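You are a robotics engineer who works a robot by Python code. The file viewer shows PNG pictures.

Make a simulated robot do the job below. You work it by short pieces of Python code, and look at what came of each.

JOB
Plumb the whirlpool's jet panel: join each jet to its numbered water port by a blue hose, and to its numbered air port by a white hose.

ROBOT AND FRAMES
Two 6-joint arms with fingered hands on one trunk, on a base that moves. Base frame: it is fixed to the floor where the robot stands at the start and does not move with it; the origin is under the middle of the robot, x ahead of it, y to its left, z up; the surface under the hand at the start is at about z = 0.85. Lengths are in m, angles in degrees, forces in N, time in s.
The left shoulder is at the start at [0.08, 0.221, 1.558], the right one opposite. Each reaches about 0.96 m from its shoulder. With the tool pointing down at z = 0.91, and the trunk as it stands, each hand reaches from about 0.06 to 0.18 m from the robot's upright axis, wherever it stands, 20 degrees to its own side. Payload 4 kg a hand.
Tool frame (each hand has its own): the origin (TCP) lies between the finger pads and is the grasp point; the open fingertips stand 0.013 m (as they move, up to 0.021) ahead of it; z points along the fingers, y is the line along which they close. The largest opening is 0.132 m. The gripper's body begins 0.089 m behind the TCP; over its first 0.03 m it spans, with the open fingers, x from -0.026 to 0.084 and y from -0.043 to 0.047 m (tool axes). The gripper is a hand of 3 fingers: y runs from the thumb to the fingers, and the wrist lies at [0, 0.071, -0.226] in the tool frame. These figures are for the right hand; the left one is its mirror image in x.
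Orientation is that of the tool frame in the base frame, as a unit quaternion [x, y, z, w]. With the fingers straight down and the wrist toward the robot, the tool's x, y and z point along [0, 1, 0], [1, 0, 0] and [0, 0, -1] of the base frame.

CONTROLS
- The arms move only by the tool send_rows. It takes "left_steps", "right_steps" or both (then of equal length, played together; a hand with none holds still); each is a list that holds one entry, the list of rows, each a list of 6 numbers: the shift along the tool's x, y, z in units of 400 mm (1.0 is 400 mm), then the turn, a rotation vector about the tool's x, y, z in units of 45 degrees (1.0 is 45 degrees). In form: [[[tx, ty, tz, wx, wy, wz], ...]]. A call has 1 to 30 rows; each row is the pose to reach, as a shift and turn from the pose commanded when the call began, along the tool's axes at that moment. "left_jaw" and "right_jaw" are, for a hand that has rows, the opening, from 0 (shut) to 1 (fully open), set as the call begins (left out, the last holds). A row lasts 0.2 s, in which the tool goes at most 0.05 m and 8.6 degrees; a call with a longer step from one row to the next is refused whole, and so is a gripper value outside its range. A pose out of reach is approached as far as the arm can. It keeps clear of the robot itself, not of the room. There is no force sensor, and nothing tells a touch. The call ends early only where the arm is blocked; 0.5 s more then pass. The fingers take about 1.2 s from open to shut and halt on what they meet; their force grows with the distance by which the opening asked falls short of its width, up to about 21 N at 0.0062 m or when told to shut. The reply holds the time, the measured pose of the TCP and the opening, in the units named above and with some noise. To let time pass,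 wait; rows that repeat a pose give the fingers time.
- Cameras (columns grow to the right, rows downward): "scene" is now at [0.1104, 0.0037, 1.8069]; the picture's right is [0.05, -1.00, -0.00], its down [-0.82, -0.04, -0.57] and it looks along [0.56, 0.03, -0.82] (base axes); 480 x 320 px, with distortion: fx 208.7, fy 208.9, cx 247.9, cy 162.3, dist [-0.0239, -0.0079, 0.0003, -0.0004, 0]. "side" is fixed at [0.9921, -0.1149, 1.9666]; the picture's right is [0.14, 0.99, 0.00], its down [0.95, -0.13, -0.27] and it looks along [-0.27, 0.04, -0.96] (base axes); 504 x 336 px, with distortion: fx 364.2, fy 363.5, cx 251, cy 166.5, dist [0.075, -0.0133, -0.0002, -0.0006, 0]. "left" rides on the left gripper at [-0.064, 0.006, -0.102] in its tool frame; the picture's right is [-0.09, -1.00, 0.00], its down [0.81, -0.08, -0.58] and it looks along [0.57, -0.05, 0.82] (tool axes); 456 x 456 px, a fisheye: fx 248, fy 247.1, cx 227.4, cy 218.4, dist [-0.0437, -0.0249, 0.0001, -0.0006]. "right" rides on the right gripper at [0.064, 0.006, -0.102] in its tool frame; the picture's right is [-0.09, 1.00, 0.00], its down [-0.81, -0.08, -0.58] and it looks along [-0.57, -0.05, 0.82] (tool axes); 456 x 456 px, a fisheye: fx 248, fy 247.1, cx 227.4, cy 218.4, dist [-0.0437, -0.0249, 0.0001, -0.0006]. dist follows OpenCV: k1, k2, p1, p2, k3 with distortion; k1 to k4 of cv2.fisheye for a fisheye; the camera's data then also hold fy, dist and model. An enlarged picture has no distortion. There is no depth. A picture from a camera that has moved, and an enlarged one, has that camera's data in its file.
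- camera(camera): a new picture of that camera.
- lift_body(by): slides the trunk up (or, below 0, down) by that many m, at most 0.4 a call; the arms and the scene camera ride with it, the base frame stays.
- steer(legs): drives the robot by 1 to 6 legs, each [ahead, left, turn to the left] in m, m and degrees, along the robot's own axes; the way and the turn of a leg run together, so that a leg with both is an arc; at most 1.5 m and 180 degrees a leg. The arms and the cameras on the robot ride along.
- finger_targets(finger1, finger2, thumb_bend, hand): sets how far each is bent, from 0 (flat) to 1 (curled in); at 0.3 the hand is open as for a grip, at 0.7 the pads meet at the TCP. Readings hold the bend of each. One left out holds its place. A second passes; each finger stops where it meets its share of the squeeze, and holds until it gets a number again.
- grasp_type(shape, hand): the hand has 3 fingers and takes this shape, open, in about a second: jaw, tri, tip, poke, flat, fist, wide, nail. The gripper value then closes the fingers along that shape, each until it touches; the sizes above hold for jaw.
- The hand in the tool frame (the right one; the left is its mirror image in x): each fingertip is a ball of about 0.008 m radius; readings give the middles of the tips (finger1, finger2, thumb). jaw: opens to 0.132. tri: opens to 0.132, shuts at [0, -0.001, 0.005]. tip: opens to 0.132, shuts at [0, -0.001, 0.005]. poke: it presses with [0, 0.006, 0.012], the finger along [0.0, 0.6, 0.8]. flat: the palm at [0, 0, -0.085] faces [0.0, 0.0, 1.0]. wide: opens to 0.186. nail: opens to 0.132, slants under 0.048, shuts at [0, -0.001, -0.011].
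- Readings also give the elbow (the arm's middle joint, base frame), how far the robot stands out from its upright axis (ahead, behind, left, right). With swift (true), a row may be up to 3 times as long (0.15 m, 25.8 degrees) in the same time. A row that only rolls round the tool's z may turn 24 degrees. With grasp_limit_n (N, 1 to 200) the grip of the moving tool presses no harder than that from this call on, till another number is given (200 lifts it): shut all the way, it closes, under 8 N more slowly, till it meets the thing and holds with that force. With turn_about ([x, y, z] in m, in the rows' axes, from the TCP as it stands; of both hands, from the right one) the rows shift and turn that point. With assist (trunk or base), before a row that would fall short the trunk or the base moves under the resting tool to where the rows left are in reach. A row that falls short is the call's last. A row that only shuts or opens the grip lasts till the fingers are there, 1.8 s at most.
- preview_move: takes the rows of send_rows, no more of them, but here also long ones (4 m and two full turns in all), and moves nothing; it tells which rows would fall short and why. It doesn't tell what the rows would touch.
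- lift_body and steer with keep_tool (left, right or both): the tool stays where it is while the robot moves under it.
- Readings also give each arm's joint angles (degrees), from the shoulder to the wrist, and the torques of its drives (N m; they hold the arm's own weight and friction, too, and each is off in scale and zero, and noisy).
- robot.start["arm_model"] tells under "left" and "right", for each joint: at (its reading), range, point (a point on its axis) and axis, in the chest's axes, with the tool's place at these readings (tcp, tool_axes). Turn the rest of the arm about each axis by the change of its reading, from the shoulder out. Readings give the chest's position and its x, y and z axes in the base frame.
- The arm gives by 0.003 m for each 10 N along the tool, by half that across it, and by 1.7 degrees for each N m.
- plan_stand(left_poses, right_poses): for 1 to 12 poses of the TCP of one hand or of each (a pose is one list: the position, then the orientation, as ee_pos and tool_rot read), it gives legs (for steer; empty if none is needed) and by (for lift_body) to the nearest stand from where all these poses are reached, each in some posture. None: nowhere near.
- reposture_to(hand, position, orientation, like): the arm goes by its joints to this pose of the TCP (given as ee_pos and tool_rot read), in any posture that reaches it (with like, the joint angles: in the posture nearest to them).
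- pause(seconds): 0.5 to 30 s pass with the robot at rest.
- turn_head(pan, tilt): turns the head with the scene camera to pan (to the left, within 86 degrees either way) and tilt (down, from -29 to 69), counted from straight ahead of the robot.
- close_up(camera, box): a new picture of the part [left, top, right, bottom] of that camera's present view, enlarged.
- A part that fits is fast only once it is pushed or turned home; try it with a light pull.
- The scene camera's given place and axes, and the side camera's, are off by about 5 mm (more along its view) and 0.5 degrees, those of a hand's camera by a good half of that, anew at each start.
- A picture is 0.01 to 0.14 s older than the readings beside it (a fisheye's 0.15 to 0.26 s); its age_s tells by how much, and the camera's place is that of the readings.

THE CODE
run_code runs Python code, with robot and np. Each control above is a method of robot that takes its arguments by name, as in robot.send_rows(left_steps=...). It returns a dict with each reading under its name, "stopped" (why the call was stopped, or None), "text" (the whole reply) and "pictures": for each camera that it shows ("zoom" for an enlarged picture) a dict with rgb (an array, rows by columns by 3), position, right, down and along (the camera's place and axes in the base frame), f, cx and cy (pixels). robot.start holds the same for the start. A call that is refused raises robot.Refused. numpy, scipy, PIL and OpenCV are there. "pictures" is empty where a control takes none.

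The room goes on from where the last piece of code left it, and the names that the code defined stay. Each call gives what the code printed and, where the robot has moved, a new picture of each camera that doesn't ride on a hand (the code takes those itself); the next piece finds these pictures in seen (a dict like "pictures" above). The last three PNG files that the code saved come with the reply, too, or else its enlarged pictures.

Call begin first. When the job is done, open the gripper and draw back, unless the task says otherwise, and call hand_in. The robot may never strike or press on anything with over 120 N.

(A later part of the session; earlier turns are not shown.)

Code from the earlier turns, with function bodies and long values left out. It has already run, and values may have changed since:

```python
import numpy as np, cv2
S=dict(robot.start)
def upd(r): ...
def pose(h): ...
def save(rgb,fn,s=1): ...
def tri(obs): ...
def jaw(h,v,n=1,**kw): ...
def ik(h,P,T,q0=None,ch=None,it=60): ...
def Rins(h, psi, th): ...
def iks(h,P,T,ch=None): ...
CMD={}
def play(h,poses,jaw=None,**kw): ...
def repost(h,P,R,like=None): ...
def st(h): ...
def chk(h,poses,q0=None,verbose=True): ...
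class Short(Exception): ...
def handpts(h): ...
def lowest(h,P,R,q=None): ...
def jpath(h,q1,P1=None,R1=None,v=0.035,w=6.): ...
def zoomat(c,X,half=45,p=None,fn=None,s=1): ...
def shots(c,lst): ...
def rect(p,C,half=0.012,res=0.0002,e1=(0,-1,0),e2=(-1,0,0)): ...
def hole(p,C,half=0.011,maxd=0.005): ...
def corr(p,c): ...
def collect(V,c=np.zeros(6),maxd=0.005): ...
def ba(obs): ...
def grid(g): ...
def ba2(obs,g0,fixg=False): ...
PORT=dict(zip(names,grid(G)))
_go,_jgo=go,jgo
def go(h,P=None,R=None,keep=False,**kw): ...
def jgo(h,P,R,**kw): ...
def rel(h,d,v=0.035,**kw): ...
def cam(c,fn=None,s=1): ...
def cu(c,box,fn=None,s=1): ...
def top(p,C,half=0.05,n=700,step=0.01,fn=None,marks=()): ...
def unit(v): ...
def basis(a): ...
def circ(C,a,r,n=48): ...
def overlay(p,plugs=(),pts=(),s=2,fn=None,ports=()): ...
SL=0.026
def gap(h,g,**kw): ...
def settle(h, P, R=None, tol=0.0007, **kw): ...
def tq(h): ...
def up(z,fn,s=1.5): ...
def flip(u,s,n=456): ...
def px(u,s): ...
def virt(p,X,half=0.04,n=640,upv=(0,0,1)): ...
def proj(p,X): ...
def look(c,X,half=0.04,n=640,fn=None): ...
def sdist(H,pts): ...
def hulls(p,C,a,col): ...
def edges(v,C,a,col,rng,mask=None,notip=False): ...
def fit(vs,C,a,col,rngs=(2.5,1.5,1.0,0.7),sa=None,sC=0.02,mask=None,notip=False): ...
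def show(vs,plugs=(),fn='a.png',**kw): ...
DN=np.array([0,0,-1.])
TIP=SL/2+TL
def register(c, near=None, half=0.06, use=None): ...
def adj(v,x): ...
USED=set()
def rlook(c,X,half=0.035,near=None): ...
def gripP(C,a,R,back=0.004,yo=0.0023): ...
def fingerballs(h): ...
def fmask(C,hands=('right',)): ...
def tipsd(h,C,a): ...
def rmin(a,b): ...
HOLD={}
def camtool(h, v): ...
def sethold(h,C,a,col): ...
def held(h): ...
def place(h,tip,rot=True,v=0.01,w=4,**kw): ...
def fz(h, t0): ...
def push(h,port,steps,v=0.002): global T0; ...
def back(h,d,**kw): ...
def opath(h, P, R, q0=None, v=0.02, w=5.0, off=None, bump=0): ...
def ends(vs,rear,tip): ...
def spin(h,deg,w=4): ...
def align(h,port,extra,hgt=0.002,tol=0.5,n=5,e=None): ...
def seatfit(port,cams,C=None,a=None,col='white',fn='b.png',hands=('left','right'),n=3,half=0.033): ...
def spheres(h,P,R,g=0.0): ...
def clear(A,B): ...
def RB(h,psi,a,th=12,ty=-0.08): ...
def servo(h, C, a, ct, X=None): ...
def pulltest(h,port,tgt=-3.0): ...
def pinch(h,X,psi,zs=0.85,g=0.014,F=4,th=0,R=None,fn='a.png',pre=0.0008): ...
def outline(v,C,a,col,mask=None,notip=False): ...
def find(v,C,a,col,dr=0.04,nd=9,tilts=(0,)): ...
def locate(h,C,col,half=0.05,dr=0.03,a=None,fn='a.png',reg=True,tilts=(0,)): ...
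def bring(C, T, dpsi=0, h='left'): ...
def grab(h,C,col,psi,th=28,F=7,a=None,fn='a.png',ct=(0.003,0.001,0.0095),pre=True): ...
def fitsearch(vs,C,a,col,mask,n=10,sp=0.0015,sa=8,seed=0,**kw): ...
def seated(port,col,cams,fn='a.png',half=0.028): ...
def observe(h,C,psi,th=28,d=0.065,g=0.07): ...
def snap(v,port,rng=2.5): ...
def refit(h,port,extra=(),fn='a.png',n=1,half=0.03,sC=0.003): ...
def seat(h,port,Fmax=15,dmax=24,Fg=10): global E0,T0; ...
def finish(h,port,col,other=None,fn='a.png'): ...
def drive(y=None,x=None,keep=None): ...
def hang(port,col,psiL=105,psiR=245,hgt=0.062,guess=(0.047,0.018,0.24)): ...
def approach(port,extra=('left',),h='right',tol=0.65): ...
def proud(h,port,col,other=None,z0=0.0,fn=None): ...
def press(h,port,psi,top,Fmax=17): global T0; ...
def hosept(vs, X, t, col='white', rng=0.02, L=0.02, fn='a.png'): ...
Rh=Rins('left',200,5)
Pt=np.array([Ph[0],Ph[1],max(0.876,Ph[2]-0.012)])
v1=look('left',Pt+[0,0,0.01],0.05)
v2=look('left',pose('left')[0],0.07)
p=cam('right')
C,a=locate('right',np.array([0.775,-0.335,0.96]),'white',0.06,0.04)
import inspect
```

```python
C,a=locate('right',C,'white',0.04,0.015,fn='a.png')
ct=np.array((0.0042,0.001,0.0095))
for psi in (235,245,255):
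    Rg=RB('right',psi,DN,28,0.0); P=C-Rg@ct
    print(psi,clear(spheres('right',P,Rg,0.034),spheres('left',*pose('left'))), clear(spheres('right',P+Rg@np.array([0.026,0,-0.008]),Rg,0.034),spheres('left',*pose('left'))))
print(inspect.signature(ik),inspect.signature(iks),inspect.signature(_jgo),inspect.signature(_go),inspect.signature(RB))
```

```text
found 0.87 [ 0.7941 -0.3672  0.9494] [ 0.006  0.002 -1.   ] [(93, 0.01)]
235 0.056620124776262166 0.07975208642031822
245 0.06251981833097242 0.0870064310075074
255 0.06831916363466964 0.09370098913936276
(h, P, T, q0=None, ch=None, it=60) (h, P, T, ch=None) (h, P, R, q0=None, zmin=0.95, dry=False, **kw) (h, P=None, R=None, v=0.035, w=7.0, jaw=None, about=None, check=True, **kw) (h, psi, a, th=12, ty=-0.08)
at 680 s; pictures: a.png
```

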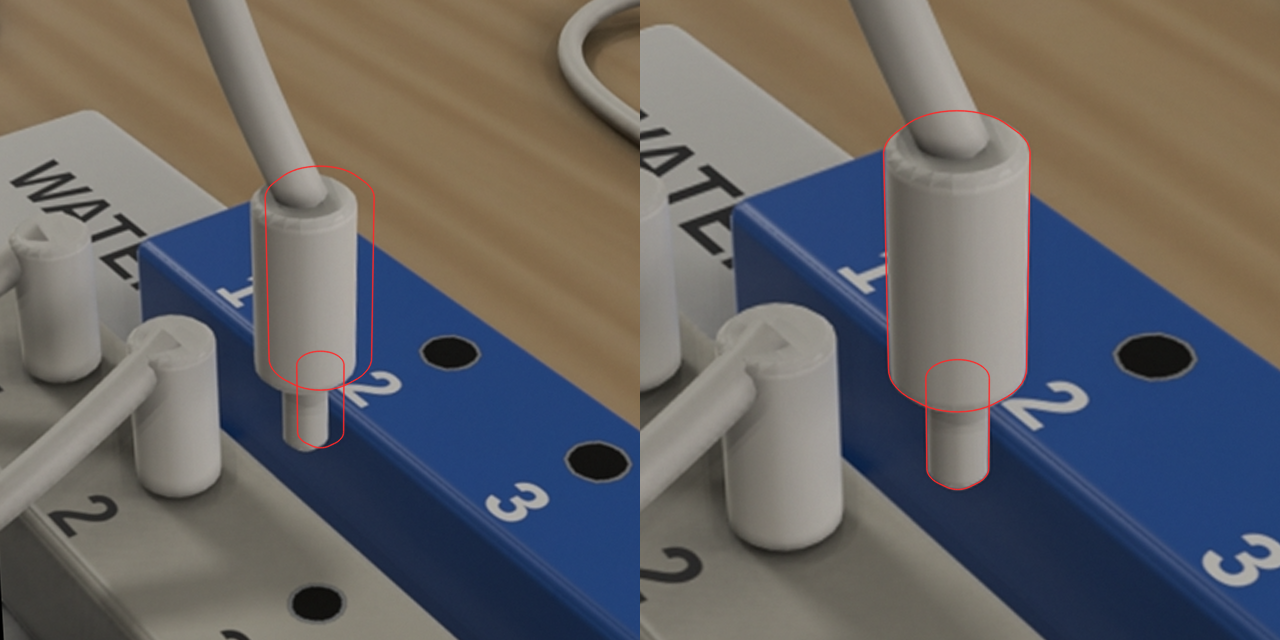

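```python
grab('right',C,'white',245,ct=(0.0042,0.001,0.0095))
st('right')
```

```text
found 0.79 [ 0.7973 -0.3662  0.9477] [-0.008 -0.01  -1.   ] [(97, 0.01)]
grip err [-2.2  0.4 -2.2] [-0.01 -0.01 -1.  ] [(90, 0.02)]
grip err [-0.8  0.9  0.3] [-0.   -0.01 -1.  ] [(90, 0.01)]
[[0.0114, 0.0065, 0.005], [-0.0113, 0.0092, 0.0062], [0.0005, -0.0103, 0.0041]]
hold [2.  1.7 8.3] [ 0.22  -0.164  0.962] (24, [(27, 0.09)]) (array([10.9, 14.1, 12.6]), array([-1.9, -6.2, -2.4]))
right P [ 0.7971 -0.3682  0.9589] err [0. 0. 0.] rot [0. 0. 0.] q [-7.6, 14.6, 0.0, 89.1, -3.1, -56.1, -136.5] gap 0.0021
at 690 s; pictures: scene, side, a.png
```

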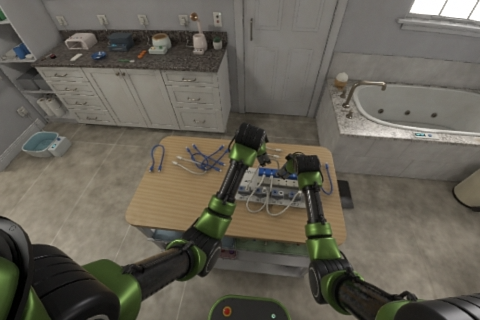

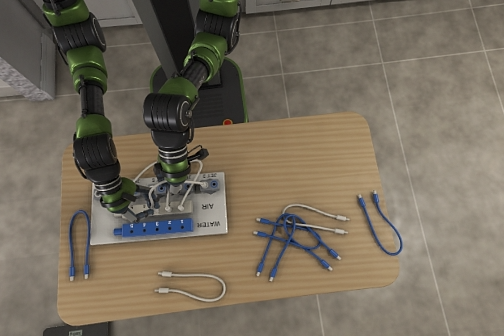

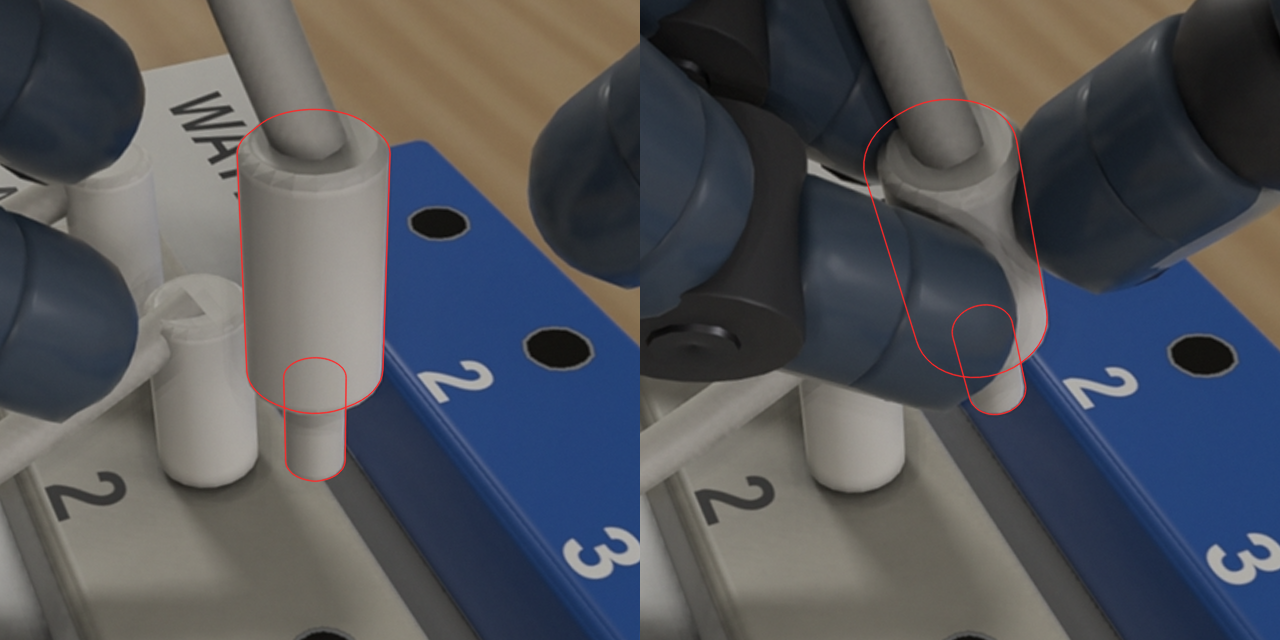

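```python
P,R=CMD['right']; c,b,col=HOLD['right']; R2=rmin(R@b,DN)@R; P2=PORT['A3']+[0,0,0.014]-R2@(c+b*TIP)
PL,RL=pose('left')
for d in ([0,0,0],[-0.02,0.025,-0.015],[-0.03,0.04,-0.03]):
    print(d,clear(spheres('right',P2,R2,0.005),spheres('left',PL+d,RL)))
go('left',PL+[-0.02,0.025,-0.018],RL,v=0.01)
save(np.hstack([cam('left')['rgb'],cam('right')['rgb']]),'c.png')
approach('A3')
```

```text
[0, 0, 0] 0.04423586482496639
[-0.02, 0.025, -0.015] 0.07654230348460114
[-0.03, 0.04, -0.03] 0.08482772453515672
tip-port [-0.3 -0.7 13.2] a [ 0.01  -0.011 -1.   ] [(21, 0.1)] hold [2.7 1.8 9. ] [ 0.22 -0.18  0.96] [([0.0, -0.1], 0.84)]
tip-port [-0.4 -1.4  4.1] a [-0.056 -0.121 -0.991] [(28, 0.1), (8, 0.08)] hold [ 1.1  1.4 10.5] [ 0.35 -0.18  0.92] [([-0.2, -0.2], 0.58), ([-0.2, -0.3], 0.42)]
tip-port [1.6 2.5 1.3] a [-0.015 -0.031 -0.999] [(19, 0.09), (27, 0.02)] hold [ 0.9  0.8 11.5] [ 0.26 -0.18  0.95] [([-0.2, -0.1], 0.55), ([-0.1, -0.4], 0.41)]
tip-port [-0.9  1.6  2.2] a [-0.033  0.01  -0.999] [(23, 0.08), (18, 0.1)] hold [ 0.7  1.4 11.9] [ 0.23 -0.14  0.96] [([0.0, -0.2], 0.55), ([-0.9, -0.6], 0.42)]
tip-port [0.7 0.4 2.5] a [-0.03   0.005 -1.   ] [(18, 0.01), (19, 0.01)] hold [-0.1  1.1 12. ] [ 0.23 -0.15  0.96] [([-0.2, 0.0], 0.54), ([-0.7, -0.6], 0.51)]
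tip-port [-0.4  2.9  5.6] a [-0.012  0.109 -0.994] [(15, 0.19), (18, 0.02)] hold [-0.6  2.5  9.2] [ 0.14 -0.12  0.98] [([-0.1, 0.1], 0.47), ([-0.7, -0.6], 0.54)]
aligned False
at 715 s; pictures: scene, side, c.png, a.png
```

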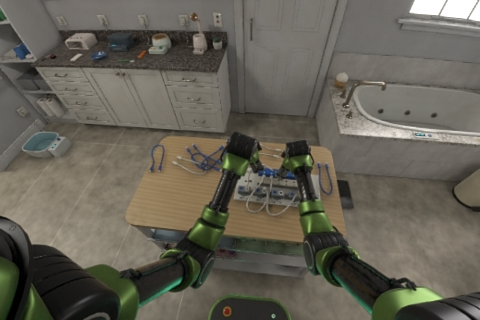

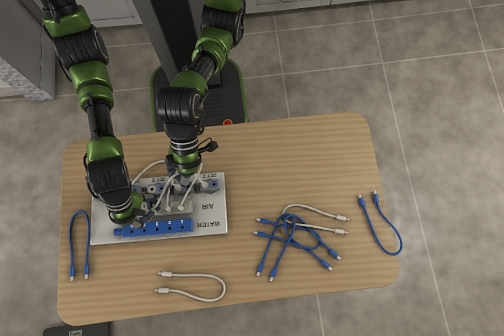

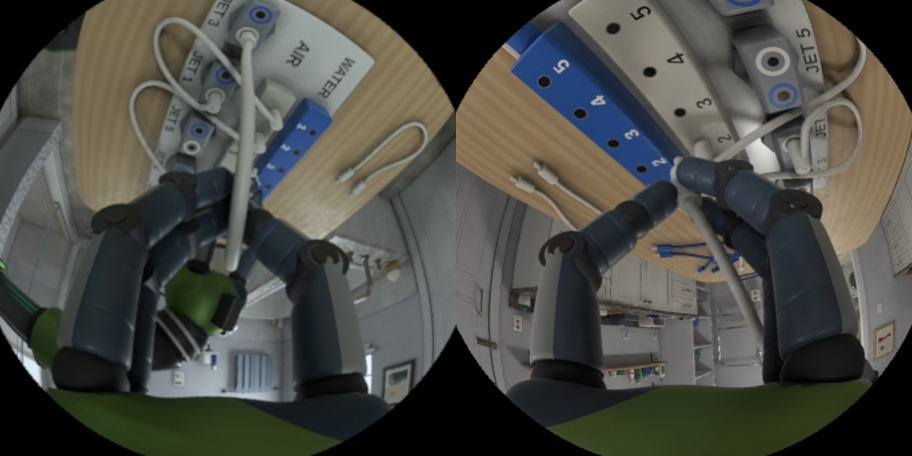

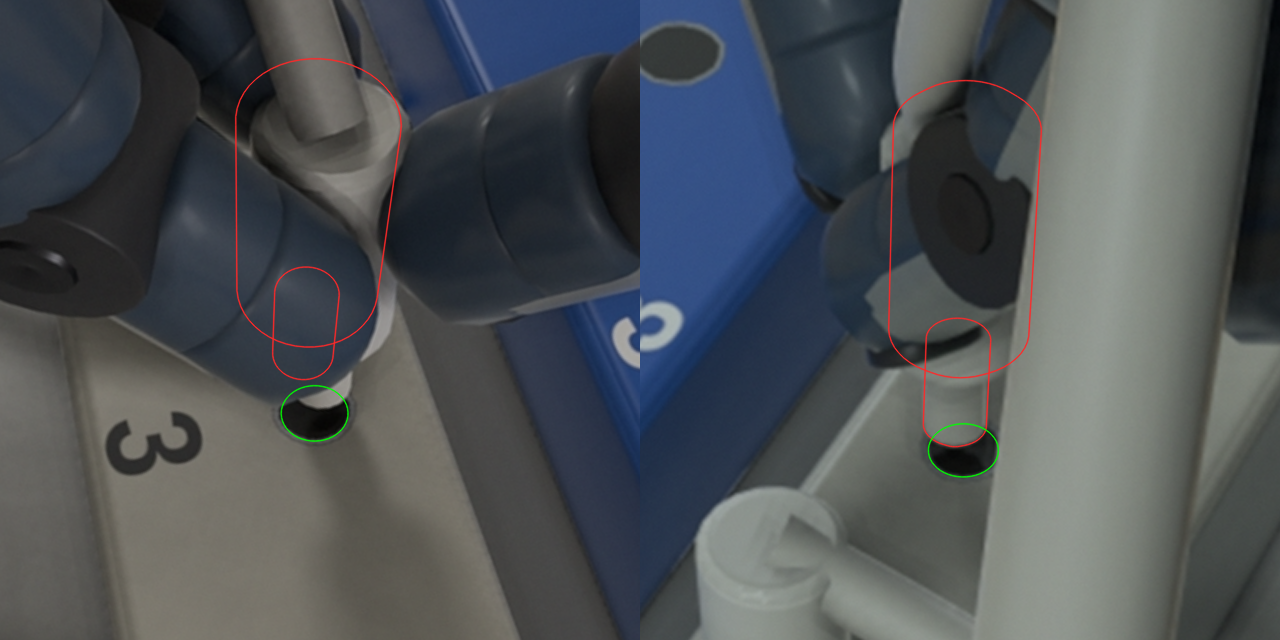

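```python
X=PORT['A3']+[0,0,0.006]
vs=[snap(rlook(c,X,0.018),'A3') for c in ('right','left')]
show(vs,fn='a.png',ports=['A3']); print(S['right_fingertips'])
```

```text
[[0.0126, 0.0049, 0.0054], [-0.0123, 0.0097, 0.0068], [-0.0005, -0.0106, 0.0031]]
at 715 s; pictures: a.png
```

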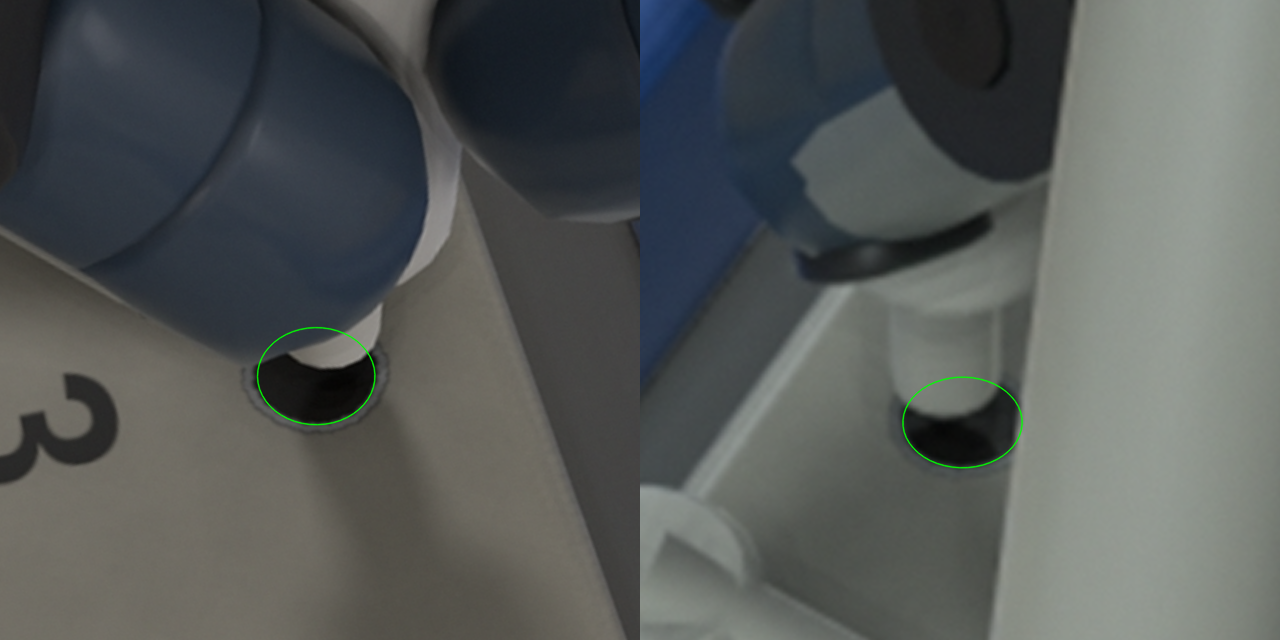

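```python
Xt,r=tri([(vs[0],(329,326)),(vs[1],(306,377))]); print((Xt-PORT['A3'])*1000,r*1000)
P,R=CMD['right']; b=unit([0.23,-0.15,0.96]); a=R@b; print(a)
sethold('right',Xt-a*TIP,a,'white'); print(HOLD['right'])
place('right',PORT['A3']+[0,0,0.0015],rot=False,v=0.003)
vs=[snap(rlook(c,X,0.018),'A3') for c in ('right','left')]
show(vs,fn='a.png',ports=['A3']); print(S['right_fingertips'])
```

```text
[0.8609 0.4139 3.9422] [0.0607 0.0607]
[-0.0277  0.0083 -0.9996]
(array([-0.0011,  0.0008,  0.0107]), array([ 0.2303, -0.1502,  0.9614]), 'white')
[[0.0126, 0.0049, 0.0054], [-0.0123, 0.0097, 0.0068], [-0.0005, -0.0106, 0.0031]]
at 715 s; pictures: scene, side, a.png
```

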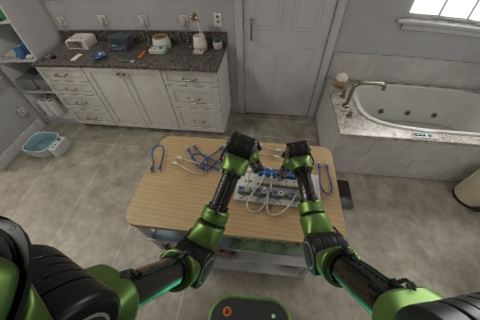

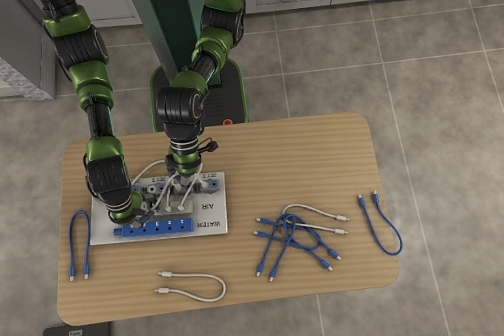

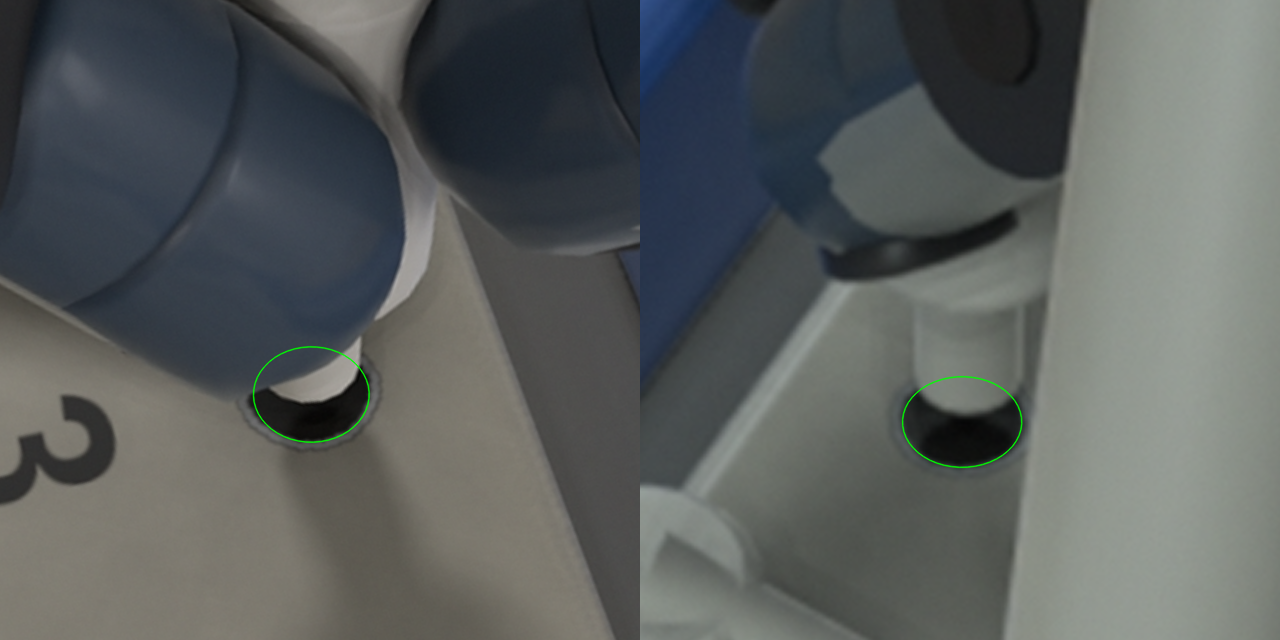

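```python
Xt,r=tri([(vs[0],(309,360)),(vs[1],(328,376))]); print((Xt-PORT['A3'])*1000,r*1000)
sethold('right',Xt-a*TIP,a,'white')
ok=seat('right','A3',Fg=8.5); print(S['right_fingertips'])
seated('A3','white',('right','left'))
```

```text
[-0.2348 -0.2568  3.7961] [0.0507 0.0507]
push [(-2, 1.0), (0, 0.5), (2, 1.5), (4, 2.9), (6, 5.0), (8, 4.0), (10, 5.5), (12, 6.6), (14, 7.0), (16, 6.4), (17, 6.4), (19, 7.4), (20, 7.9), (22, 8.4), (23, 8.7), (25, 8.9)] [ 0.7 -0.2  8.9]
[[0.0116, -0.0006, 0.0011], [-0.0126, 0.0111, 0.0068], [-0.0005, -0.0057, 0.0009]]
at 726 s; pictures: scene, side, a.png
```

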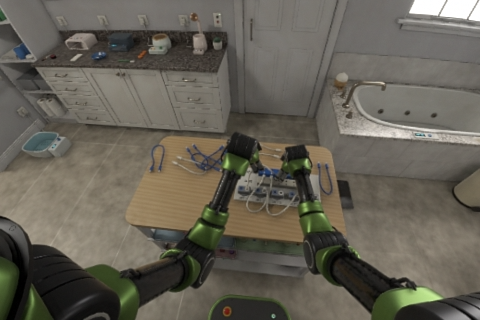

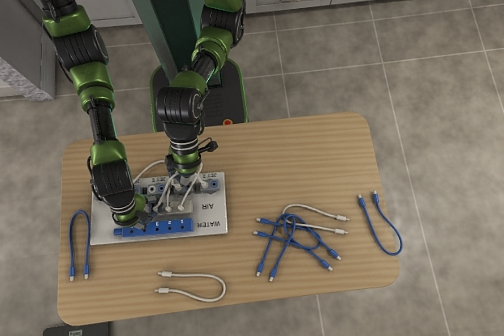

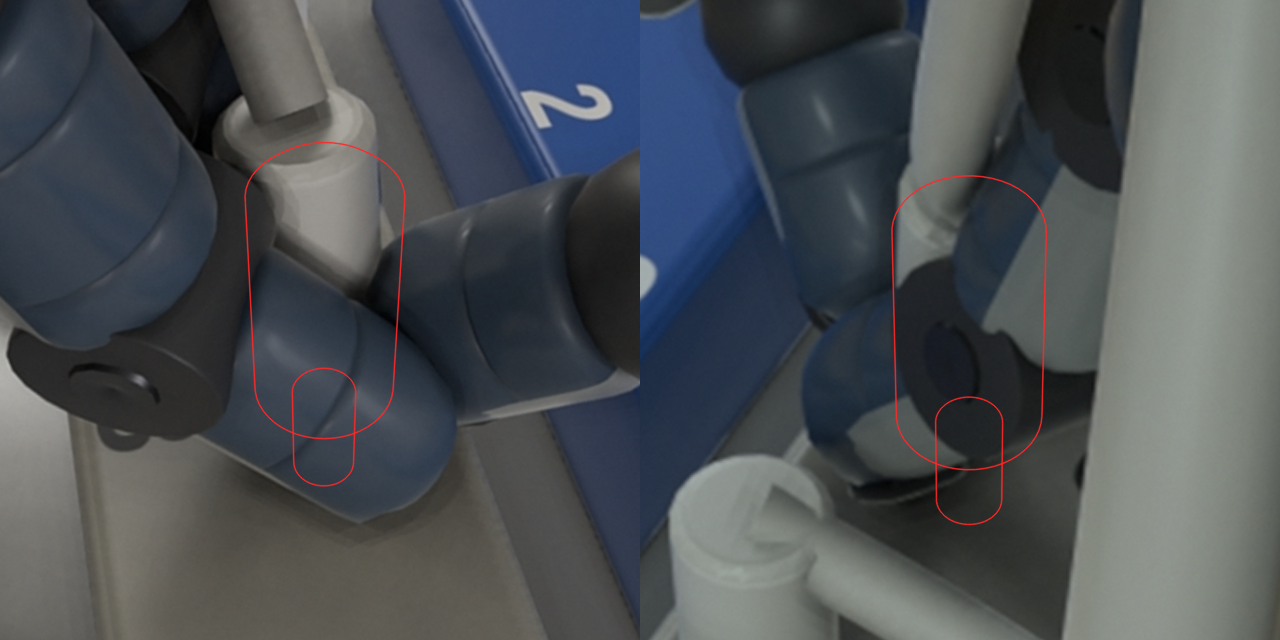

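```python
gap('right',0.024,grasp_limit_n=10); jaw('right',0.024/0.132,n=3)
rel('right',[0,0,0.008],v=0.003)
back('right',[0.008,0,-0.024],v=0.006); USED.add('A3')
C,a=proud('right','A3','white','left',z0=0.002,fn='a.png')
```

```text
A3 seat [-0.1  2.2  3.6] [-0.01 -0.04 -1.  ] [(47, 0.19), (49, 0.06)]
at 732 s; pictures: scene, side, a.png
```

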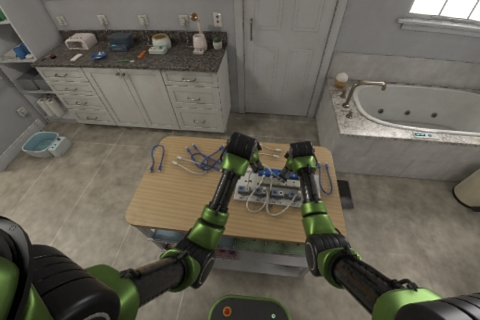

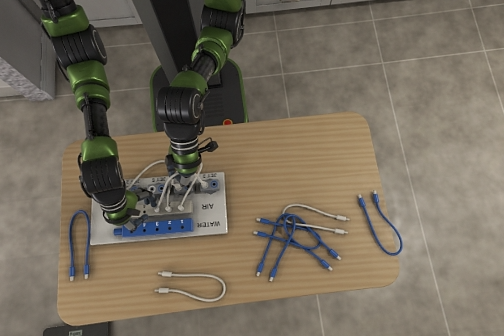

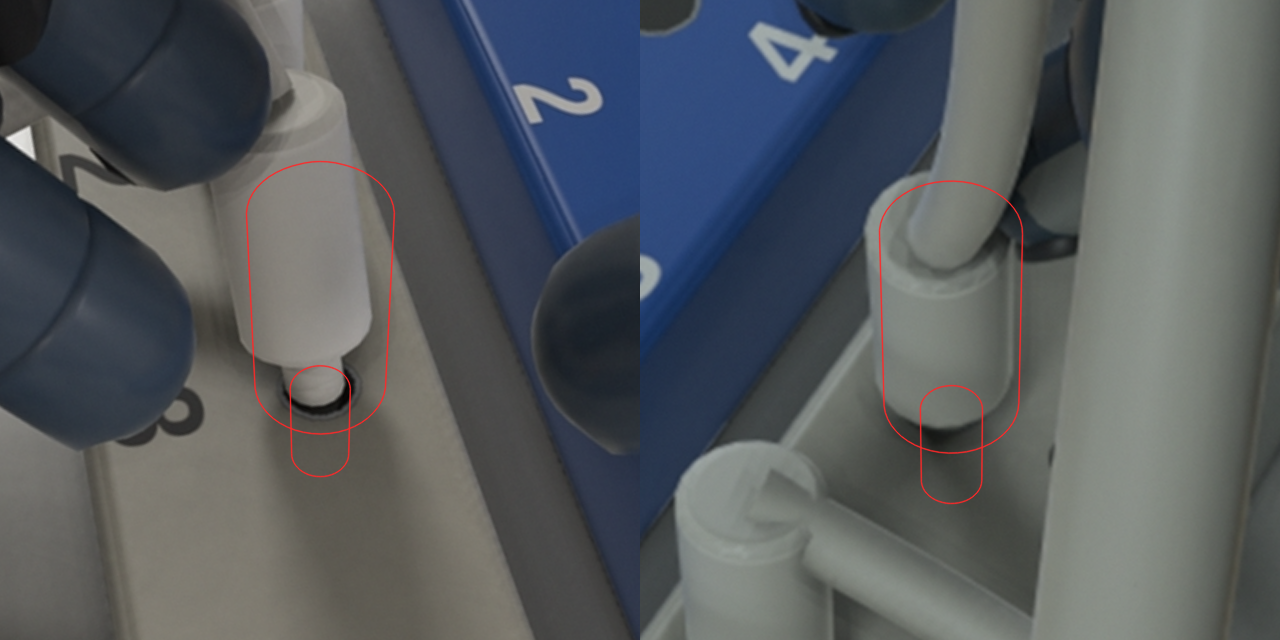

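```python
X=PORT['A3']+[0,0,0.015]
vs=[rlook(c,X,0.03) for c in ('right','left')]
a0=unit([0.03,-0.2,-1]); C0=PORT['A3']-a0*(SL/2+0.008)
C,a,q=fit(vs,C0,a0,'white',mask=fmask(C0,('right',)),notip=True,sa=8,sC=0.003); print((C-PORT['A3'])*1000,a,q)
show(vs,[(C,a,'white')],'a.png',ports=['A3'])
```

```text
[-1.1845  4.3467 19.6634] [ 0.0317 -0.1378 -0.99  ] [(49, 0.17), (52, 0.1)]
at 732 s; pictures: a.png
```

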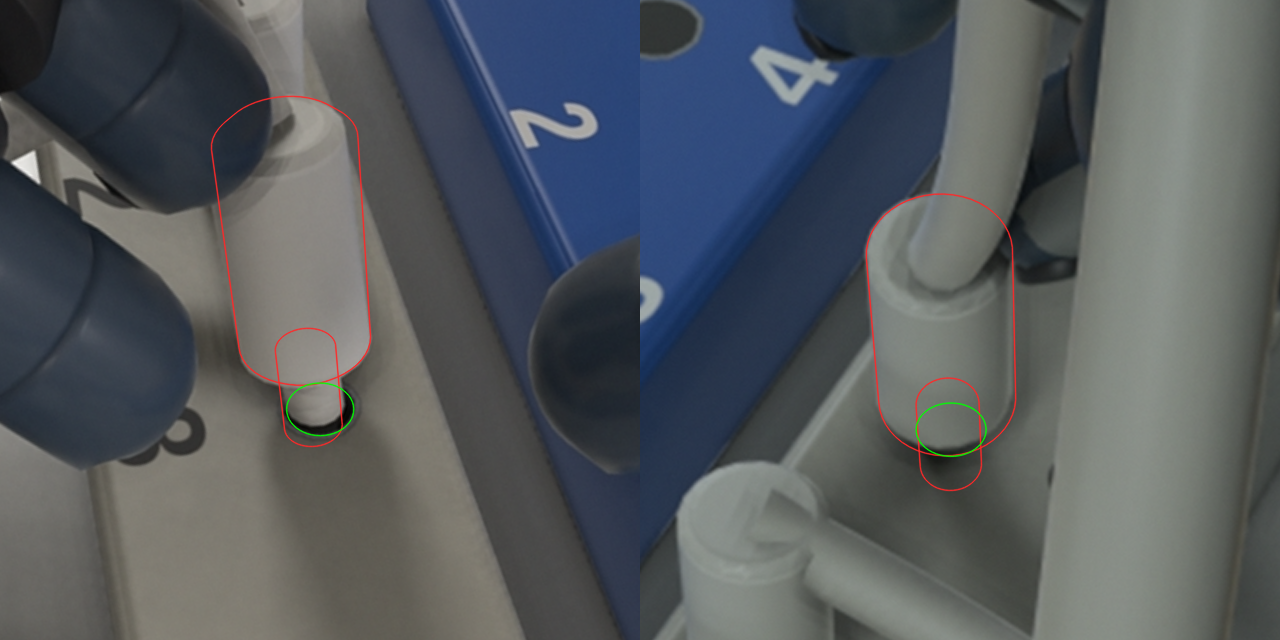

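```python
Rg=RB('right',245,DN,12,-0.1); ct=np.array([0.0025,0.001,0.008])
gap('right',0.028,grasp_limit_n=10)
Cg=PORT['A3']+[-0.001,0.004,0.0205]
go('right',Cg-Rg@ct,Rg,v=0.006)
for i in range(2):
    d,n=servo('right',Cg,DN,ct); print(d*1000,n); rel('right',d*0.9,v=0.004)
v0=rlook('right',X,0.03)
jaw('right',0,n=8,grasp_limit_n=6); print(S['right_fingertips'])
rel('right',[0.001,-0.004,0],v=0.002); print(S['right_fingertips'])
vs=[rlook(c,X,0.03) for c in ('right','left')]
show([v0]+vs,[(PORT['A3']+[0,0,0.0205],DN,'white')],'a.png',ports=['A3'])
```

```text
[-0.1967  3.4026  0.4855] 8
[-1.3467 -1.0046 -0.3595] 8
[[0.0114, 0.006, 0.0042], [-0.0124, 0.0048, 0.005], [0.0006, -0.0034, 0.0034]]
[[0.0114, 0.006, 0.0042], [-0.0124, 0.0048, 0.005], [0.0006, -0.0034, 0.0034]]
at 744 s; pictures: scene, side, a.png
```

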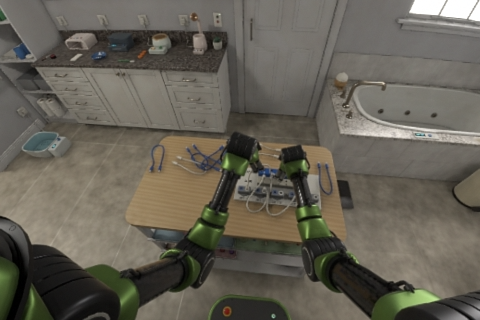

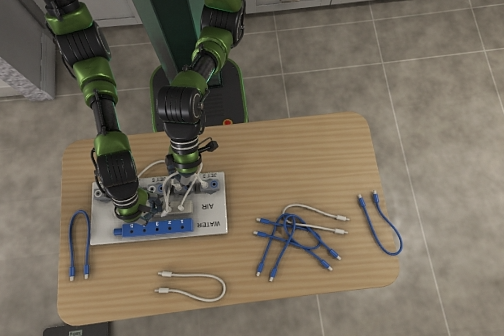

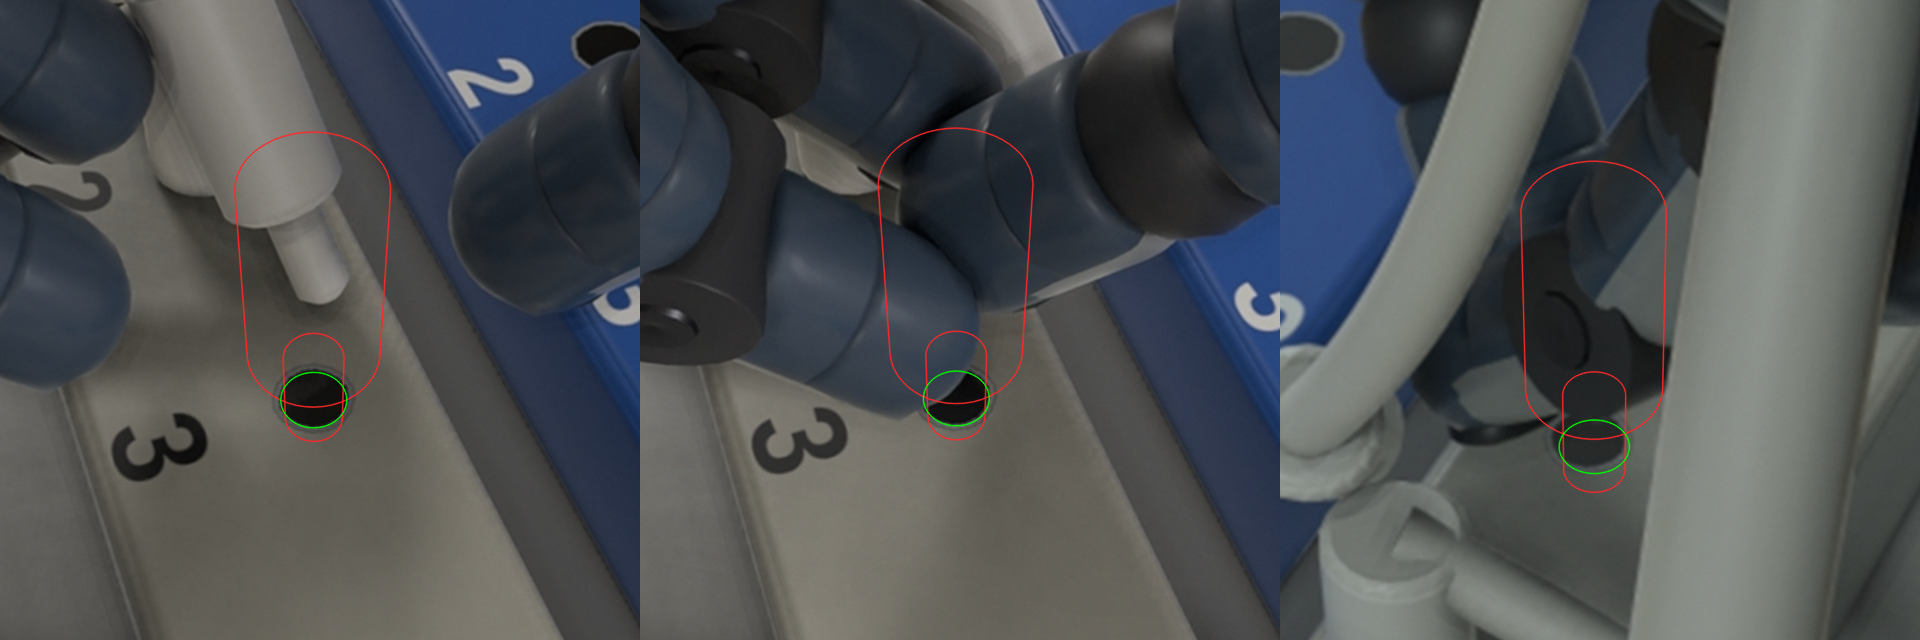

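```python
gap('right',0.04,grasp_limit_n=10); back('right',[0.03,0,-0.02],v=0.008)
observe('right',np.array([0.7942,-0.3671,0.9493]),245,d=0.075,g=0.07)
go('left',PL+[0,0,0.005],RL,v=0.008); upd(robot.pause(seconds=2))
C,a=locate('right',np.array([0.7942,-0.3671,0.9493]),'white',0.05,0.03,fn='a.png')
save(np.hstack([cam('left')['rgb'],cam('right')['rgb']]),'c.png')
```

```text
found 0.39 [ 0.7859 -0.3254  0.9717] [ 0.093  0.156 -0.983] [(66, 0.13)]
at 755 s; pictures: scene, side, a.png, c.png
```

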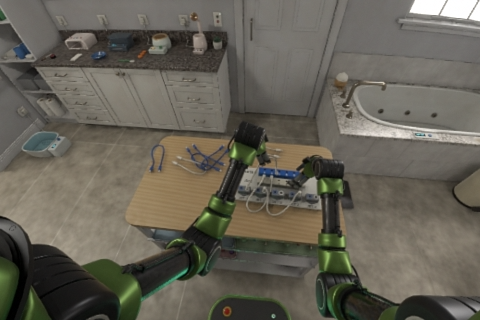

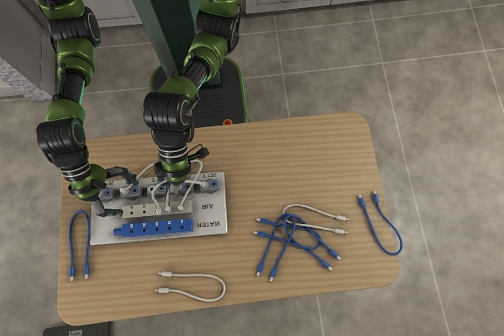

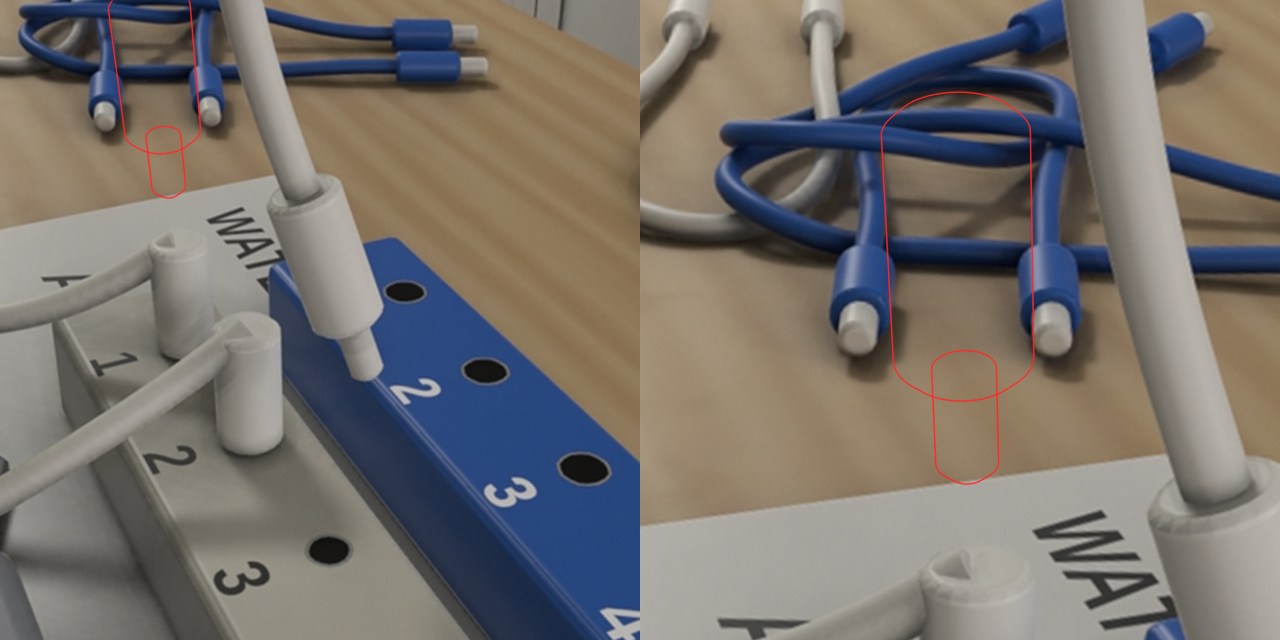

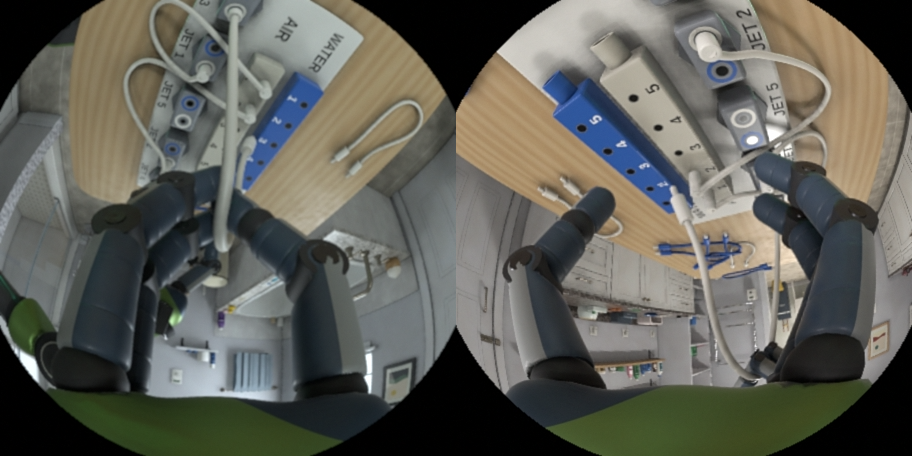

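```python
X=np.array([0.7942,-0.3671,0.9493])+[0,0,-0.006]
vs=[rlook(c,X,0.05) for c in ('right','left')]
show(vs,fn='a.png')
```

```text
at 755 s; pictures: a.png
```

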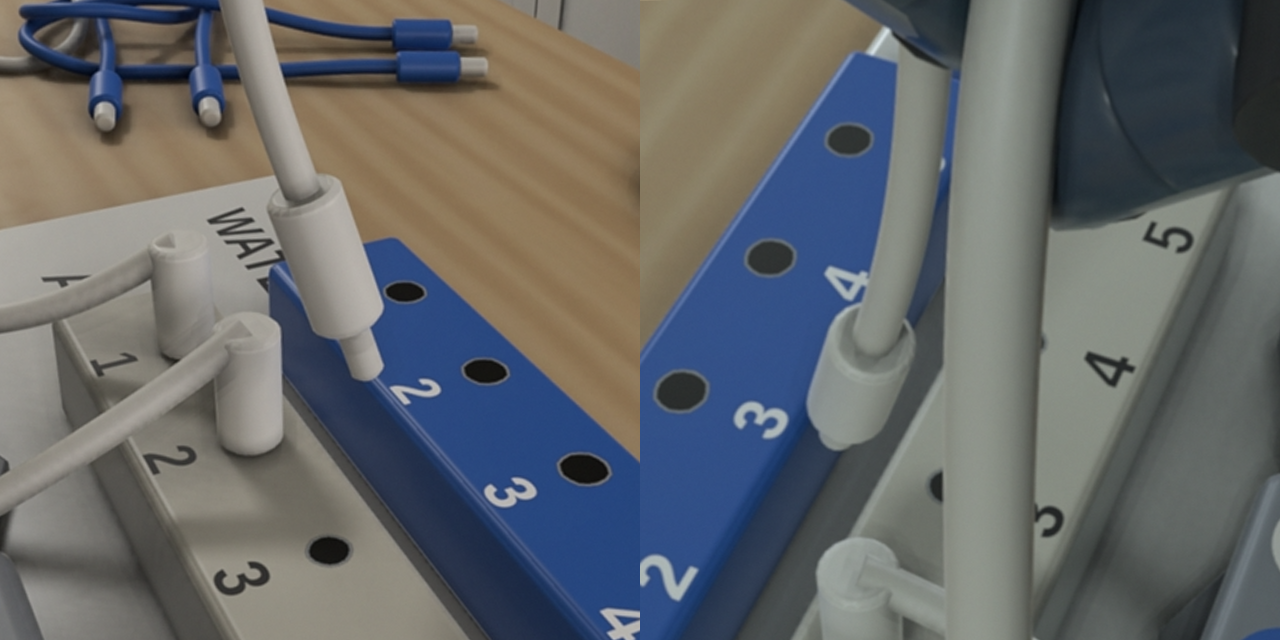

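```python
def man(vs,tops,tips,col,fn='a.png',h=()):
    T1,r1=tri(list(zip(vs,tops))); T2,r2=tri(list(zip(vs,tips))); a=unit(T2-T1); C=T1+a*SL/2
    print('len',np.linalg.norm(T2-T1),r1*1000,r2*1000)
    C,a,q=fit(vs,C,a,col,sa=10,mask=fmask(C,h) if h else None); print(C,a.round(3),q)
    if fn: show(vs,[(C,a,col)],fn)
    return C,a
C,a=man(vs,[(304,196),(236,346)],[(367,373),(197,437)],'white')
```

```text
len 0.036603892423006296 [0.0309 0.0309] [0.3336 0.3336]
[ 0.8044 -0.3509  0.9438] [ 0.256 -0.189 -0.948] [(99, 0.02), (56, 0.19)]
at 755 s; pictures: a.png
```

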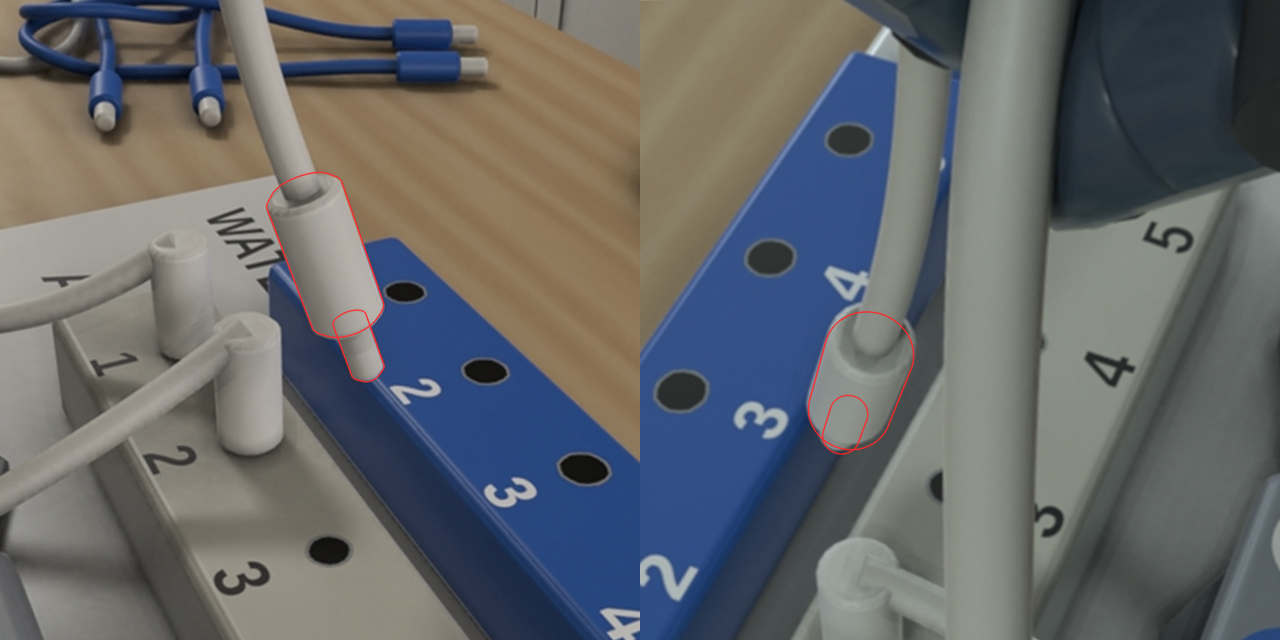

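```python
T=np.array([0.797,-0.372,0.953]); bring(C,T)
vs=[rlook(c,T+a*0.006,0.035) for c in ('right','left')]
C,a,q=fit(vs[:1],T,a,'white',sa=10,rngs=(4,2.5,1.5,1,0.7)); print(C,a,q)
show(vs,[(C,a,'white')],'a.png')
Rg=RB('right',245,a,24,0.0); P=C-Rg@np.array((0.0042,0.001,0.0095))
print(clear(spheres('right',P,Rg,0.034),spheres('left',*pose('left'))), Rg[:,2], ik('right',P,Rg))
```

```text
[ 0.7801 -0.397   0.9747] [ 0.4442 -0.1031 -0.89  ] [(46, 0.17)]
0.06433189304681773 [ 0.5687  0.2765 -0.7747] (array([  -9.6197,    0.2172,    0.    ,  101.3719,  -21.7904,  -31.7394, -129.4698]), np.float64(1.2207347715022997e-05))
at 758 s; pictures: scene, side, a.png
```

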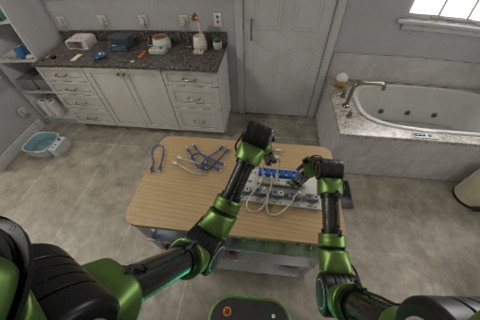

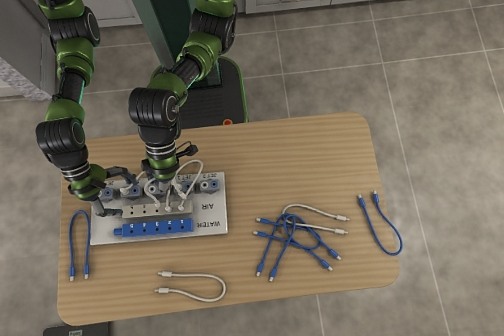

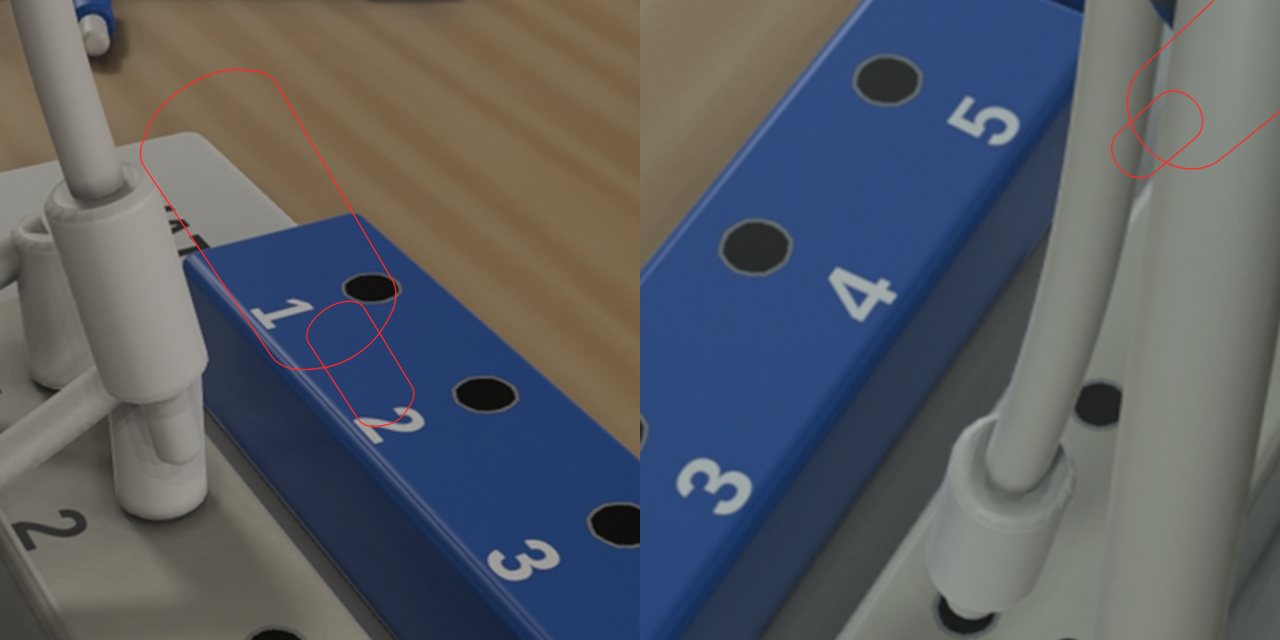

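```python
C,a=man(vs,[(98,188),(372,478)],[(180,452),(335,600)],'white')
Rg=RB('right',245,a,26,0.0); P=C-Rg@np.array((0.0042,0.001,0.0095))
print(clear(spheres('right',P,Rg,0.034),spheres('left',*pose('left'))), Rg[:,2], ik('right',P,Rg))
```

```text
len 0.036676893692588974 [0.0517 0.0517] [0.0593 0.0593]
[ 0.7856 -0.3533  0.9448] [ 0.168 -0.157 -0.973] [(96, 0.09), (49, 0.26)]
0.007949540217733576 [ 0.3385  0.2535 -0.9062] (array([ -14.8179,   10.0634,    0.    ,   92.2226,  -20.8601,  -49.3944, -129.5279]), np.float64(2.170195420986471e-05))
at 758 s; pictures: a.png
```

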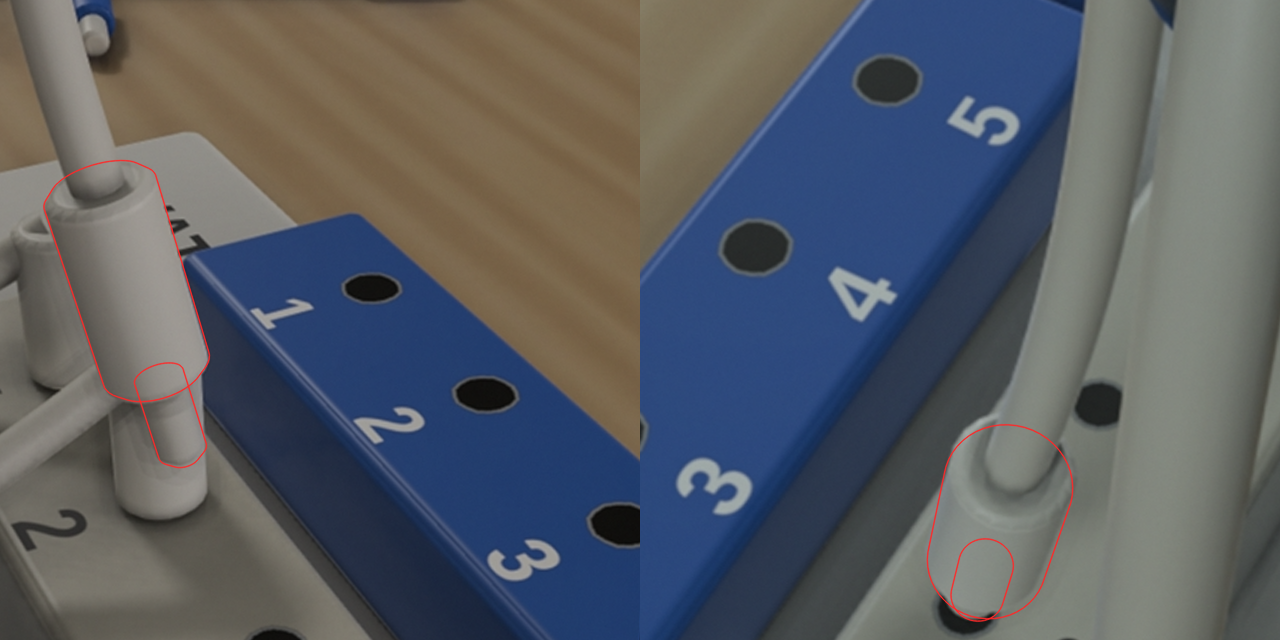

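```python
go('left',PL+[0.0,-0.003,0.015],RL,v=0.008); upd(robot.pause(seconds=12))
X=np.array([0.795,-0.355,0.95])
vs=[rlook(c,X,0.05) for c in ('right','left')]
show(vs,fn='a.png')
```

```text
at 771 s; pictures: scene, side, a.png
```

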